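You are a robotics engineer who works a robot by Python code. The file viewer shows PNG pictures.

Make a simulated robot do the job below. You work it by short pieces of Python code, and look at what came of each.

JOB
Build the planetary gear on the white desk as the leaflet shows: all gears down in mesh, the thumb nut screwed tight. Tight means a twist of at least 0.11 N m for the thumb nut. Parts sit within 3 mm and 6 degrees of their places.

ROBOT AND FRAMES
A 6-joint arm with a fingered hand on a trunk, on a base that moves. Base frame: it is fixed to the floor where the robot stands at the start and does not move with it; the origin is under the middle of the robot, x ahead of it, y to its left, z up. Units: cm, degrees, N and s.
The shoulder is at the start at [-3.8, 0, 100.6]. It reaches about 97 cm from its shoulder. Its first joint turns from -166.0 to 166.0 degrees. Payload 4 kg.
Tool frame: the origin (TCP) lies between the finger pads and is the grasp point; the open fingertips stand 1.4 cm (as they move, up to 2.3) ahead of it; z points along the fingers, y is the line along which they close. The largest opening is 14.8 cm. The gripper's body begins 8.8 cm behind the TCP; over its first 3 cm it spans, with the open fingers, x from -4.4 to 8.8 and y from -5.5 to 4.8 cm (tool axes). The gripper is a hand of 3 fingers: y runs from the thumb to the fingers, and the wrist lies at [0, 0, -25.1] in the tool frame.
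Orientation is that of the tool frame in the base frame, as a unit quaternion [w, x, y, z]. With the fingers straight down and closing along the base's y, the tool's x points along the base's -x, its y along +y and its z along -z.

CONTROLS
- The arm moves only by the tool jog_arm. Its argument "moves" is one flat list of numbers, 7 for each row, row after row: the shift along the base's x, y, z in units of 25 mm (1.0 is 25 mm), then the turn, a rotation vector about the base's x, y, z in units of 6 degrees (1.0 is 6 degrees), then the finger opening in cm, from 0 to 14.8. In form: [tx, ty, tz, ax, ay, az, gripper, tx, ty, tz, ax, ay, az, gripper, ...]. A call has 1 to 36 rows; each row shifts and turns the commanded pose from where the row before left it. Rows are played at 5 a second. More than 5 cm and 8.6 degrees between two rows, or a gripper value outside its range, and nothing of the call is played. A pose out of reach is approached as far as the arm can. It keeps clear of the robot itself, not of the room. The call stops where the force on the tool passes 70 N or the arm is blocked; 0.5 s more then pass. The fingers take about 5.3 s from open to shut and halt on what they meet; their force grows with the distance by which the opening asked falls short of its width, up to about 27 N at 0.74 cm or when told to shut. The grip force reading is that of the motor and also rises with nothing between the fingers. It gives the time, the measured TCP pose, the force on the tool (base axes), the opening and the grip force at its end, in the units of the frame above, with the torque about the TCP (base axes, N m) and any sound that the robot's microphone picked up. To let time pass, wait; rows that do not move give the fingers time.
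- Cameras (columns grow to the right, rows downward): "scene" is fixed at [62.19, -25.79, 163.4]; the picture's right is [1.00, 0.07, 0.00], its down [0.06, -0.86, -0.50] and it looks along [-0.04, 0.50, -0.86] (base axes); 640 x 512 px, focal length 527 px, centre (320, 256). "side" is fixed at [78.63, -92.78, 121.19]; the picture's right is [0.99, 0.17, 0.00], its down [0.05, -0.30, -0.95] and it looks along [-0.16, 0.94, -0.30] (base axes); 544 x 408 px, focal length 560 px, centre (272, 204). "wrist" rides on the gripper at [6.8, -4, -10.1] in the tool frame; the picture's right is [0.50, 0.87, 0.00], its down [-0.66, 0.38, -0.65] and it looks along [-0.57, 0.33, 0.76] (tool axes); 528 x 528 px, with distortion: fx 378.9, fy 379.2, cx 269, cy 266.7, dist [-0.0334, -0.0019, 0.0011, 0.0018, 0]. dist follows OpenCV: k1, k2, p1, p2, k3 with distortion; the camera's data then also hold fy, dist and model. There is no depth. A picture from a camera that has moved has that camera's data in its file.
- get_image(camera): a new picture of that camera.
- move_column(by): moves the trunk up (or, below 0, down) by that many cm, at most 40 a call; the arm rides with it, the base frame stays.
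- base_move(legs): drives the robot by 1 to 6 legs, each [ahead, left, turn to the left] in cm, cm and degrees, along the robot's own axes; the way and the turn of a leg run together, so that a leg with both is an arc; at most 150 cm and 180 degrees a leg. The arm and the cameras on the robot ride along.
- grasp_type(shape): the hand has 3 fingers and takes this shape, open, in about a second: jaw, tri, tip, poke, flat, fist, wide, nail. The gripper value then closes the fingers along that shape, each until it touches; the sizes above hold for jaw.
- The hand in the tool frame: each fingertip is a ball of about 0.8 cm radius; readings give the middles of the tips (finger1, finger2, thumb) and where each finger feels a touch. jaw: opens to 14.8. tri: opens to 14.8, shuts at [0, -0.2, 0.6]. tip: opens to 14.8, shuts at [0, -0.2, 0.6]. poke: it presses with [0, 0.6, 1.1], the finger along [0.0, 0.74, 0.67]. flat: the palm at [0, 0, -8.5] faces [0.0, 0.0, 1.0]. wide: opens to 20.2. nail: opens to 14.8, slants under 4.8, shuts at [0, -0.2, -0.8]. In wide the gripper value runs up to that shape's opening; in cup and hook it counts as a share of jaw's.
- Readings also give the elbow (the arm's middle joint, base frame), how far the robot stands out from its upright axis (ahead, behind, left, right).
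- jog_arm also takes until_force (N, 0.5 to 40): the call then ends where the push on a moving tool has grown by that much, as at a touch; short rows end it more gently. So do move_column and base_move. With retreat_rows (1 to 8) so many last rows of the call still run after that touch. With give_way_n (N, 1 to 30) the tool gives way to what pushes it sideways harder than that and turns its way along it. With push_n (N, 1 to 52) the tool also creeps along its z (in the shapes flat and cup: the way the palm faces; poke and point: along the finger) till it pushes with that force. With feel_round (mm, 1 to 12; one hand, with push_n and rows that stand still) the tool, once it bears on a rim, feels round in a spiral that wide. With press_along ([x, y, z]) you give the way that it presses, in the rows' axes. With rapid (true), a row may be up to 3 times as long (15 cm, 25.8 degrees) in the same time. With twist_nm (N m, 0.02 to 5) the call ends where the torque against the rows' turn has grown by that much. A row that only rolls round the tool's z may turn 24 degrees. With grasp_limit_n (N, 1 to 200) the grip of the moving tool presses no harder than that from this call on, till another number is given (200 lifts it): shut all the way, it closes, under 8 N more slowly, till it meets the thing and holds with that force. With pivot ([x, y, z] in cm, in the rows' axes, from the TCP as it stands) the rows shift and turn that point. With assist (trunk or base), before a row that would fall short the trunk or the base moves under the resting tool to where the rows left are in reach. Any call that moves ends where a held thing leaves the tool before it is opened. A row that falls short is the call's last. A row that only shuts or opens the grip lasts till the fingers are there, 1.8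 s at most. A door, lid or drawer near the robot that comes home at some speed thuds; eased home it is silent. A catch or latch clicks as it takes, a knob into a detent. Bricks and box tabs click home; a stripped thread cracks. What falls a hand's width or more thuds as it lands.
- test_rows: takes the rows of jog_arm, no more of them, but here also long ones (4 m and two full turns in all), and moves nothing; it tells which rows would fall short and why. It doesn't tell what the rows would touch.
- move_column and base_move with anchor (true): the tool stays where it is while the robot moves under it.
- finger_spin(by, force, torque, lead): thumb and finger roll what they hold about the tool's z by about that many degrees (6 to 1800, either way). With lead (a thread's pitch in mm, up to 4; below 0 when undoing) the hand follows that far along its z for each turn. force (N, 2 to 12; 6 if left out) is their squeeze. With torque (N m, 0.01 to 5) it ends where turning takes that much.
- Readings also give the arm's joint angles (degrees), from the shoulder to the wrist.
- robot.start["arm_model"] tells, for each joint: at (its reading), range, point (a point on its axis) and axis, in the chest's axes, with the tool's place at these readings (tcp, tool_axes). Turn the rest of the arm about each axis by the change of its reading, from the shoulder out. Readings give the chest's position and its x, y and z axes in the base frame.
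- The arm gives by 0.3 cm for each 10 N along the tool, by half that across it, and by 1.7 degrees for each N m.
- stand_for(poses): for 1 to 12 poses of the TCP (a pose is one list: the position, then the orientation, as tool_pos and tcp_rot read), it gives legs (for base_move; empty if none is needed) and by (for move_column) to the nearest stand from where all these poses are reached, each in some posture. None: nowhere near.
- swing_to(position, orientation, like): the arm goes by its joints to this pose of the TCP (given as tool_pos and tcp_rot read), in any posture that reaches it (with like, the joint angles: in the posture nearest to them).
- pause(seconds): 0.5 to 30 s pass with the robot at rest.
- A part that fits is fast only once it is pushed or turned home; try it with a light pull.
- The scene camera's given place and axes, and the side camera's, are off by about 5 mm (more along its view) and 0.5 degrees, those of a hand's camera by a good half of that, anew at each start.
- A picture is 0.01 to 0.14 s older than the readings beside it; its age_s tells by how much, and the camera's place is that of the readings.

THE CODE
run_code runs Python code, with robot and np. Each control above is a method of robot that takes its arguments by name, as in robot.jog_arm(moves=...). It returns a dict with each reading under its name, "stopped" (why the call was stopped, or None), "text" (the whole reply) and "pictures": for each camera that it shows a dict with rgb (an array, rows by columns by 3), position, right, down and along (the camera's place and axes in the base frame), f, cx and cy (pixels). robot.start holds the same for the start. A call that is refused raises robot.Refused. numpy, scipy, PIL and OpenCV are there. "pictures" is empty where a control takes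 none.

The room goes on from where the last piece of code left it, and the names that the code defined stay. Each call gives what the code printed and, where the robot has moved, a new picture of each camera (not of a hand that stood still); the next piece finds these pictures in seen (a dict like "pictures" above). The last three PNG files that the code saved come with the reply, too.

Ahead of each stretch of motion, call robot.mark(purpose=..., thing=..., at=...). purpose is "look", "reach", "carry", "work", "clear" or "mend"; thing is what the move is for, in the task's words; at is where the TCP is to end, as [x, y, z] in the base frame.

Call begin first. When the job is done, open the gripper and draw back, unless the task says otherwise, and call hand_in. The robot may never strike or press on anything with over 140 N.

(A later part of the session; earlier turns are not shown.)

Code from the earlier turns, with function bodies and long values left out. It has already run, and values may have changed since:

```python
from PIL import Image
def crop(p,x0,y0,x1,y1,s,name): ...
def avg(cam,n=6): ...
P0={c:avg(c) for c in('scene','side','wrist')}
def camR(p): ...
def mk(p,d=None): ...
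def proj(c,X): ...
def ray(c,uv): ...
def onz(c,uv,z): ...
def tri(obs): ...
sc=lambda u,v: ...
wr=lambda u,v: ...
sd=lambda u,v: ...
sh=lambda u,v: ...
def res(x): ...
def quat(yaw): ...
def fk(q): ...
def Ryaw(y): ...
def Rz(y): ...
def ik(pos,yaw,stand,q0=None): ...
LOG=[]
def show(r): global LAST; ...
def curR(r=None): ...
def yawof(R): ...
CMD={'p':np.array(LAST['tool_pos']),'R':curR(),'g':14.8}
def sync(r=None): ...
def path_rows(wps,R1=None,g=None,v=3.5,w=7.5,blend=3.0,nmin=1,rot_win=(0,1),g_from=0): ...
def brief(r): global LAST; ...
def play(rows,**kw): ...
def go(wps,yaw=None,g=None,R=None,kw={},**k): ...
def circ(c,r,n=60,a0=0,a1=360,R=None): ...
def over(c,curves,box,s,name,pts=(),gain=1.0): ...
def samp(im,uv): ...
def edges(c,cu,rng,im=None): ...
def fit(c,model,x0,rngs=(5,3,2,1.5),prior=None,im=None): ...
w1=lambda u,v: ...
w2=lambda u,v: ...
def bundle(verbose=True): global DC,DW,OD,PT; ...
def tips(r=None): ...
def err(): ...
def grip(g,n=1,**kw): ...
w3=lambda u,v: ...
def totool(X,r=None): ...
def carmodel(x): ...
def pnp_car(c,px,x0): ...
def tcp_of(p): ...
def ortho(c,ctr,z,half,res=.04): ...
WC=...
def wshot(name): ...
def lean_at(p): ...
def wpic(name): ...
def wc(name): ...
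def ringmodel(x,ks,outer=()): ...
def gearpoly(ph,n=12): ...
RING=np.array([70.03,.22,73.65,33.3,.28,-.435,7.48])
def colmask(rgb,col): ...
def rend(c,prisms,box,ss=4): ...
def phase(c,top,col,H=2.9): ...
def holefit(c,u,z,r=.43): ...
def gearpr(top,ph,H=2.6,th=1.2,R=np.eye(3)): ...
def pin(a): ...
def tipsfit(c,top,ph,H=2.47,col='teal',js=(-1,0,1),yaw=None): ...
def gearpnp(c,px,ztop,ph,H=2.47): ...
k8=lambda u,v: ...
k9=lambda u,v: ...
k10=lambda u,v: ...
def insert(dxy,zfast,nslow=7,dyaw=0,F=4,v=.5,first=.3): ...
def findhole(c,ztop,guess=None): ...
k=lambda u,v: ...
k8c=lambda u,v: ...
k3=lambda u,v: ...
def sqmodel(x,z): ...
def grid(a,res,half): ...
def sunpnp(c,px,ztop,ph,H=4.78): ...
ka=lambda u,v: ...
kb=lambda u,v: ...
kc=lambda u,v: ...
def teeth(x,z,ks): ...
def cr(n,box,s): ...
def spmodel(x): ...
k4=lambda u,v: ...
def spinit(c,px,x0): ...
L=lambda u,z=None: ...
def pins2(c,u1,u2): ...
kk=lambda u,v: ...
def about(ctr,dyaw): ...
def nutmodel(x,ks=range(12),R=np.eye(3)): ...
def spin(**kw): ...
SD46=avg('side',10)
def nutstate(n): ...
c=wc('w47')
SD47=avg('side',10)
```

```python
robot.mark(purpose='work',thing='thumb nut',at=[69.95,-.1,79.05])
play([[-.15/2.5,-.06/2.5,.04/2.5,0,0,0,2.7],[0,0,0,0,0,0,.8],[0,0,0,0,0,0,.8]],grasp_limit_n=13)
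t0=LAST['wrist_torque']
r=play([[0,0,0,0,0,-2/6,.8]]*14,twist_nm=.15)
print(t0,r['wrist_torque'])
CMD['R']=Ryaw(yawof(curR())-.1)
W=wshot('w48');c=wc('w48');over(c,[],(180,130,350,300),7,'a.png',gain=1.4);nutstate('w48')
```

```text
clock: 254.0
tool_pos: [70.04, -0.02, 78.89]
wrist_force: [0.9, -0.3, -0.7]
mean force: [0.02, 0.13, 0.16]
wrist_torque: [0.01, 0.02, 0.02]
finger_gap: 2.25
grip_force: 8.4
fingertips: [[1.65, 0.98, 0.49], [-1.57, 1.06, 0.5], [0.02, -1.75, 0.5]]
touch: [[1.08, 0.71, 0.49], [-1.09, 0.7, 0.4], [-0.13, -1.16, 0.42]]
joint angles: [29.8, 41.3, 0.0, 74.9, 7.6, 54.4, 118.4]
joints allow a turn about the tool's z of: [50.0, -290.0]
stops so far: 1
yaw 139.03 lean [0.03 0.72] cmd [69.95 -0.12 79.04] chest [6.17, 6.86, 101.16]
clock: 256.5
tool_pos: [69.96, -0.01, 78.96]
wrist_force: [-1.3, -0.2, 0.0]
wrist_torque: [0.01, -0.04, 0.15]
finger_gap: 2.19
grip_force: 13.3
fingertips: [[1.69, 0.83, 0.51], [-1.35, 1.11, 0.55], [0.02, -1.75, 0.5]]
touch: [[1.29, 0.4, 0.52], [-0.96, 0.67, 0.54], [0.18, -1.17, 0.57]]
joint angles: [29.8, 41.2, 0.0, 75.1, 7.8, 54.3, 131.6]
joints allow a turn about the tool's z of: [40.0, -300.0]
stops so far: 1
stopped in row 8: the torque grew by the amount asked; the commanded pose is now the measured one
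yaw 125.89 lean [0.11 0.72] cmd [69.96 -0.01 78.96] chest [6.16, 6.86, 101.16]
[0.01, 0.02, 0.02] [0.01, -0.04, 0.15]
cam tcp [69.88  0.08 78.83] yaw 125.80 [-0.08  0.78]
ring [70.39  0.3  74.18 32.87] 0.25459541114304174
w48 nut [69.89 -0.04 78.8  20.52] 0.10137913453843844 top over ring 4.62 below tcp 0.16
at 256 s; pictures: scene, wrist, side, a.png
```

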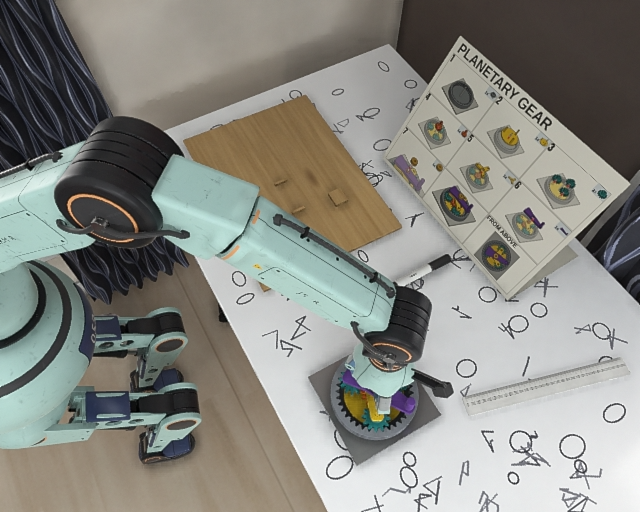

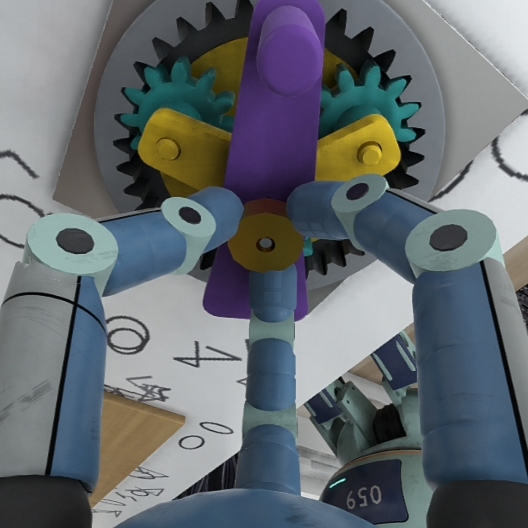

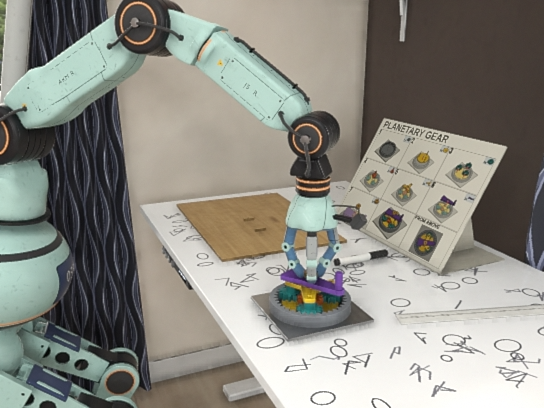

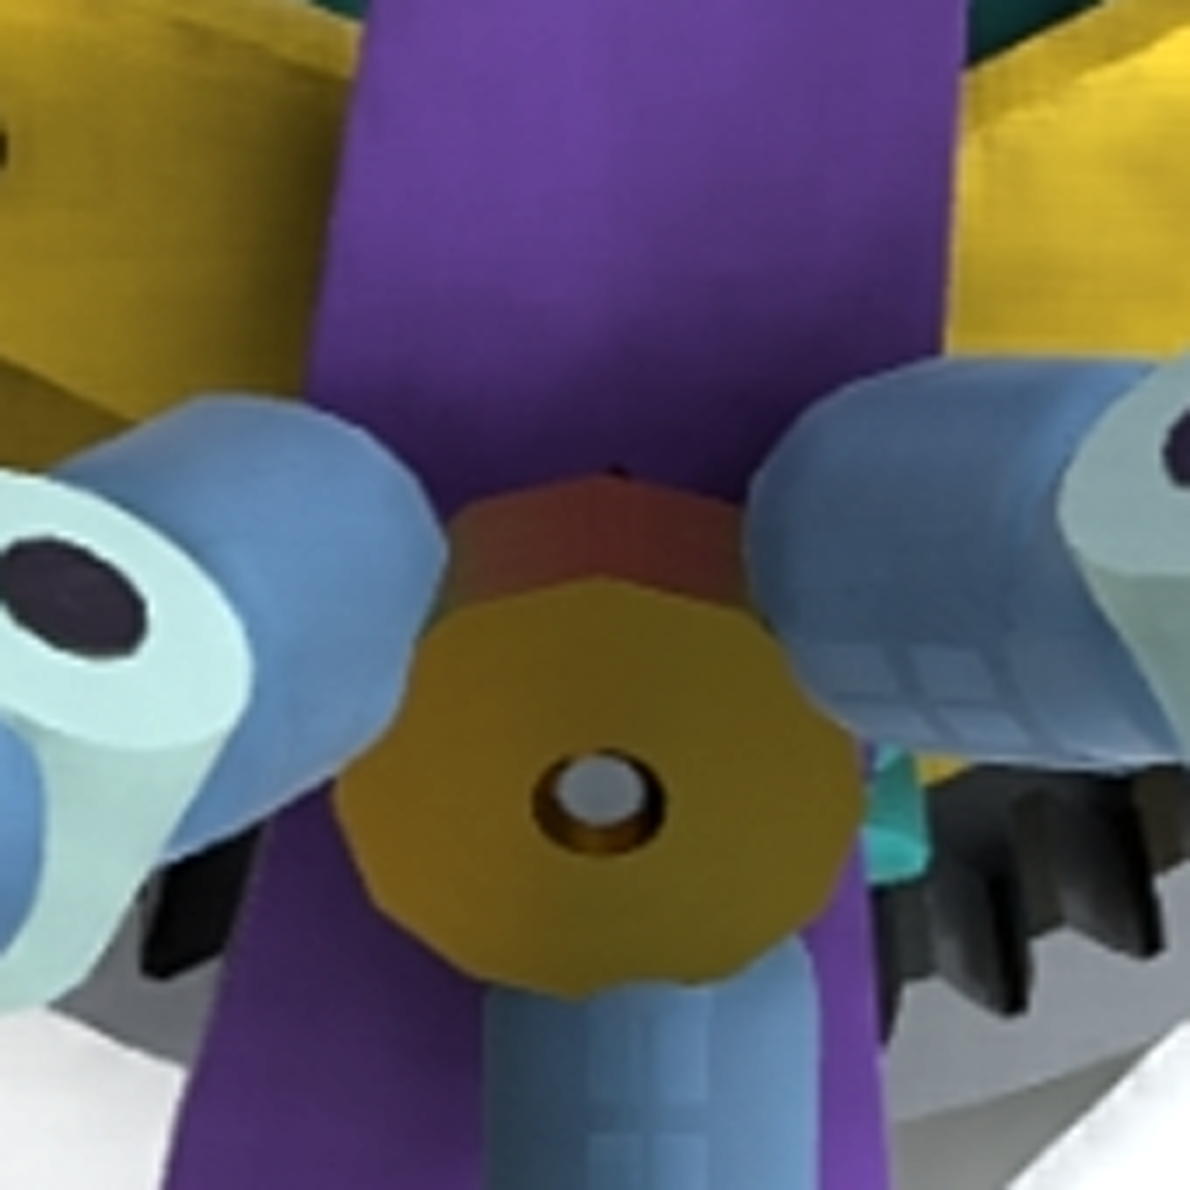

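```python
robot.mark(purpose='clear',thing='thumb nut',at=[60,11,93])
grip(3.8)
p=CMD['p'].copy()
go([[p[0],p[1],89],[60,11,93]],blend=4)
SCF=avg('scene',8);SDF=avg('side',8)
crop(SCF,305,325,445,470,7,'a.png');crop(SDF,250,245,375,345,10,'b.png')
a=SCF['rgb'].astype(float);b=P0['scene']['rgb'].astype(float)
Image.fromarray(np.clip(np.abs(a-b)*4,0,255).astype(np.uint8)).resize((1280,1024)).save('c.png')
print([l for r in LOG for l in r['text'].split('\n') if 'sound' in l or 'heard' in l], max(np.linalg.norm(r['wrist_force']) for r in LOG))
```

```text
clock: 257.6
tool_pos: [69.97, -0.01, 78.99]
wrist_force: [0.2, -0.9, 0.1]
mean force: [-0.46, -0.09, -0.21]
wrist_torque: [-0.01, 0.0, -0.03]
finger_gap: 3.82
grip_force: 0.0
fingertips: [[2.32, 1.28, 0.65], [-2.23, 1.48, 0.53], [-0.03, -2.76, 0.6]]
touch: [-, [-2.01, 1.82, 1.49], -]
joint angles: [29.9, 41.2, 0.0, 75.1, 7.8, 54.4, 131.9]
joints allow a turn about the tool's z of: [40.0, -300.0]
stops so far: 1
yaw 125.59 lean [-0.09  0.82] cmd [69.96 -0.01 78.96] chest [6.16, 6.86, 101.16]
clock: 260.1
tool_pos: [59.97, 11.1, 93.08]
wrist_force: [1.0, 0.5, -1.1]
wrist_torque: [-0.02, -0.01, 0.01]
finger_gap: 3.87
grip_force: 0.1
fingertips: [[2.32, 1.45, 0.65], [-2.23, 1.48, 0.53], [-0.03, -2.76, 0.6]]
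joint angles: [19.9, 15.1, 0.0, 95.5, 5.3, 58.9, 143.5]
joints allow a turn about the tool's z of: [30.0, -310.0]
stops so far: 1
yaw 125.59 lean [0.01 0.77] cmd [60. 11. 93.] chest [6.17, 6.86, 101.16]
[] 5.735852159879995
at 260 s; pictures: scene, wrist, side, a.png, b.png, c.png
```

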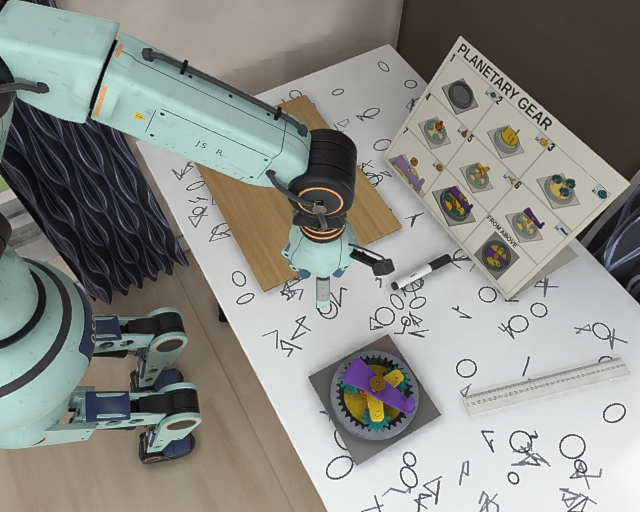

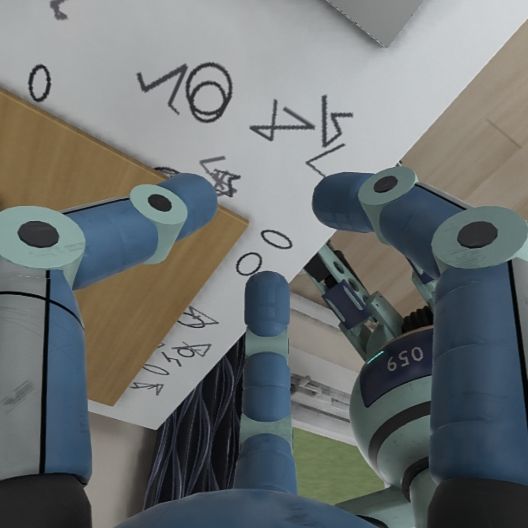

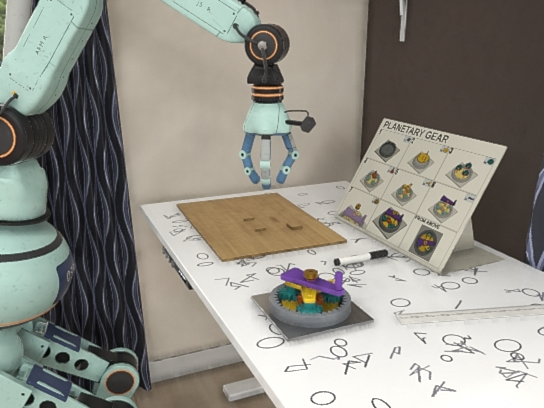

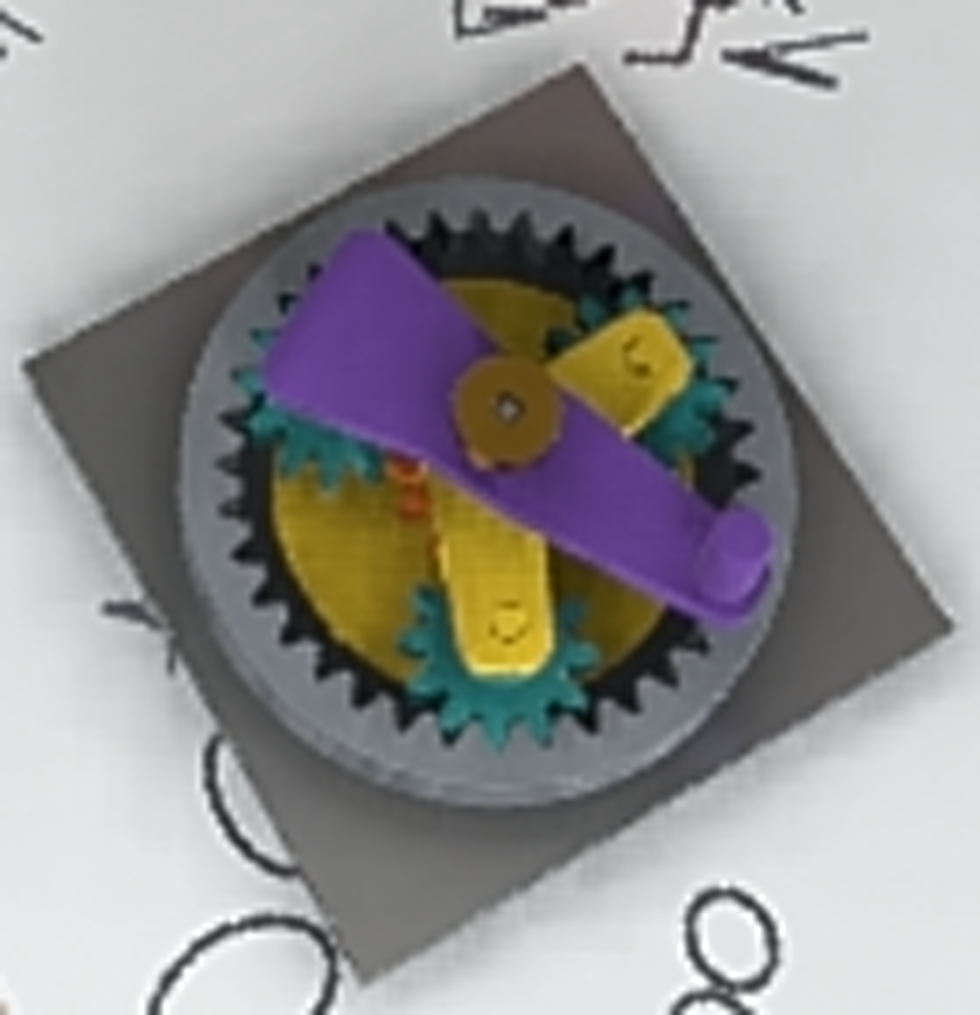

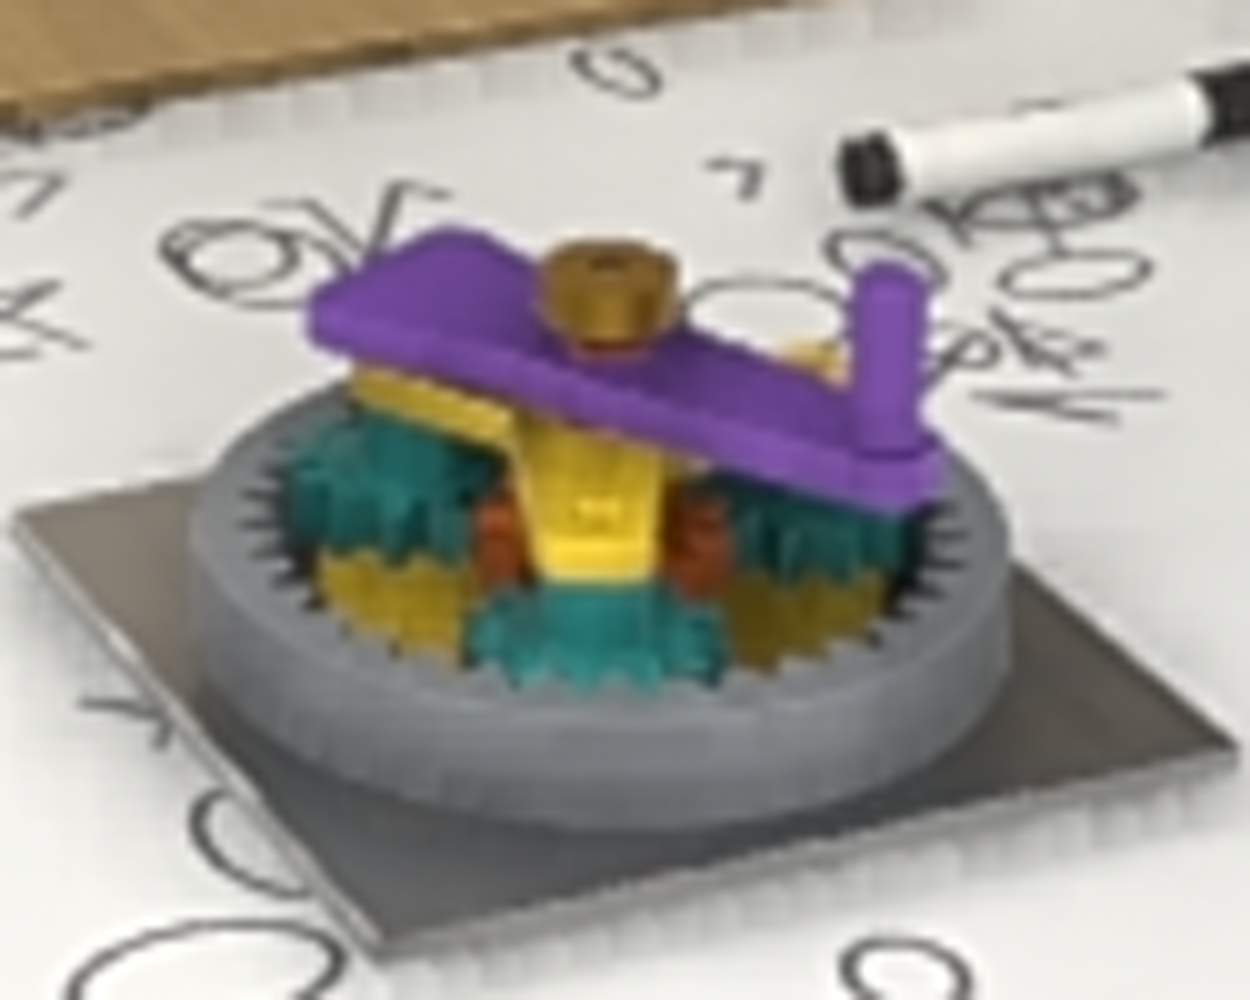

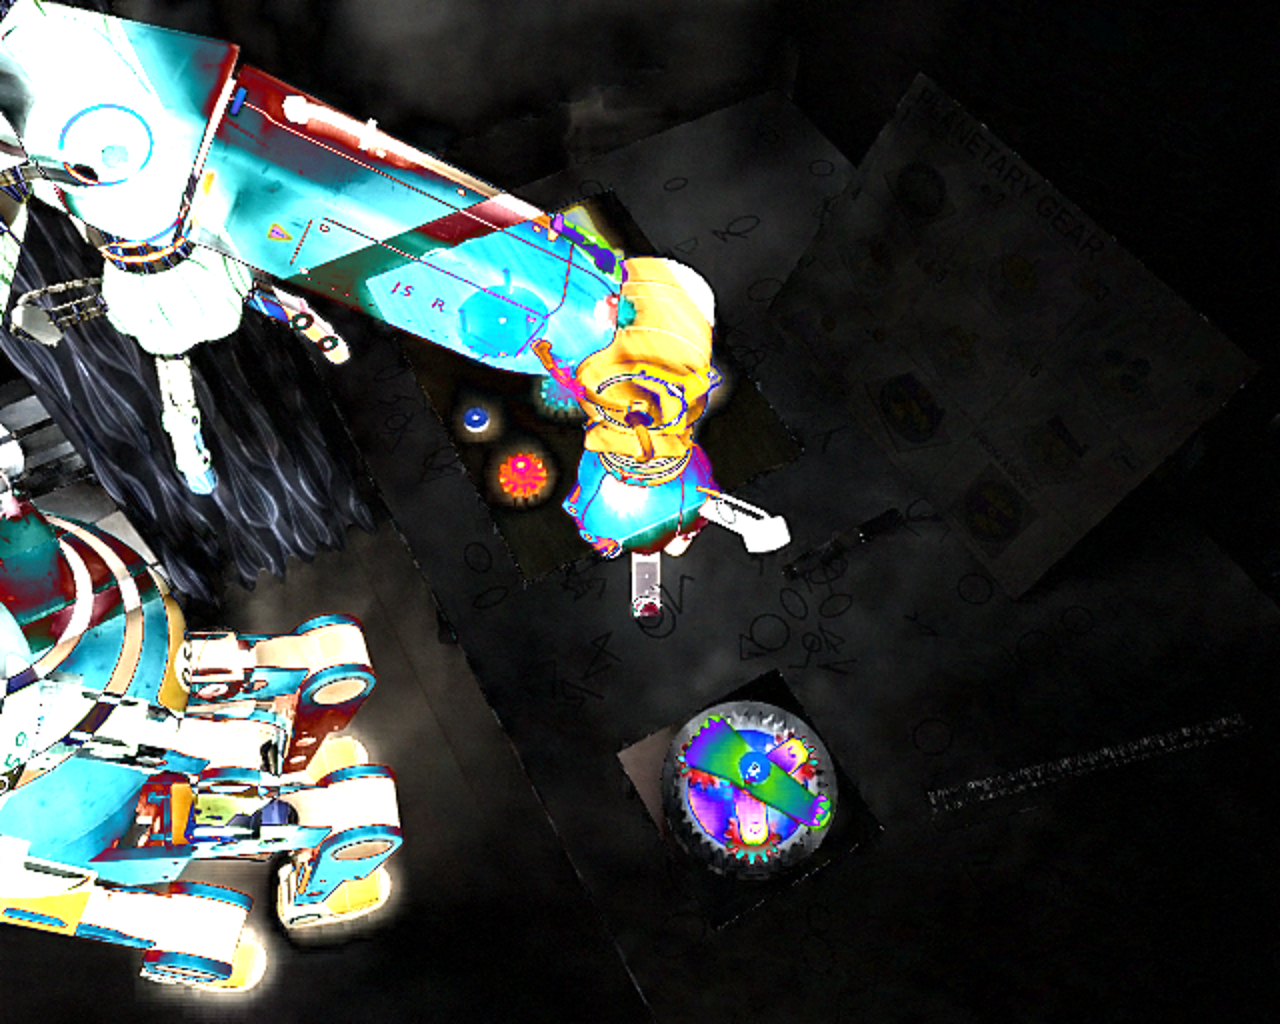

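Request:
hand_in()

```text
Handed in.
```

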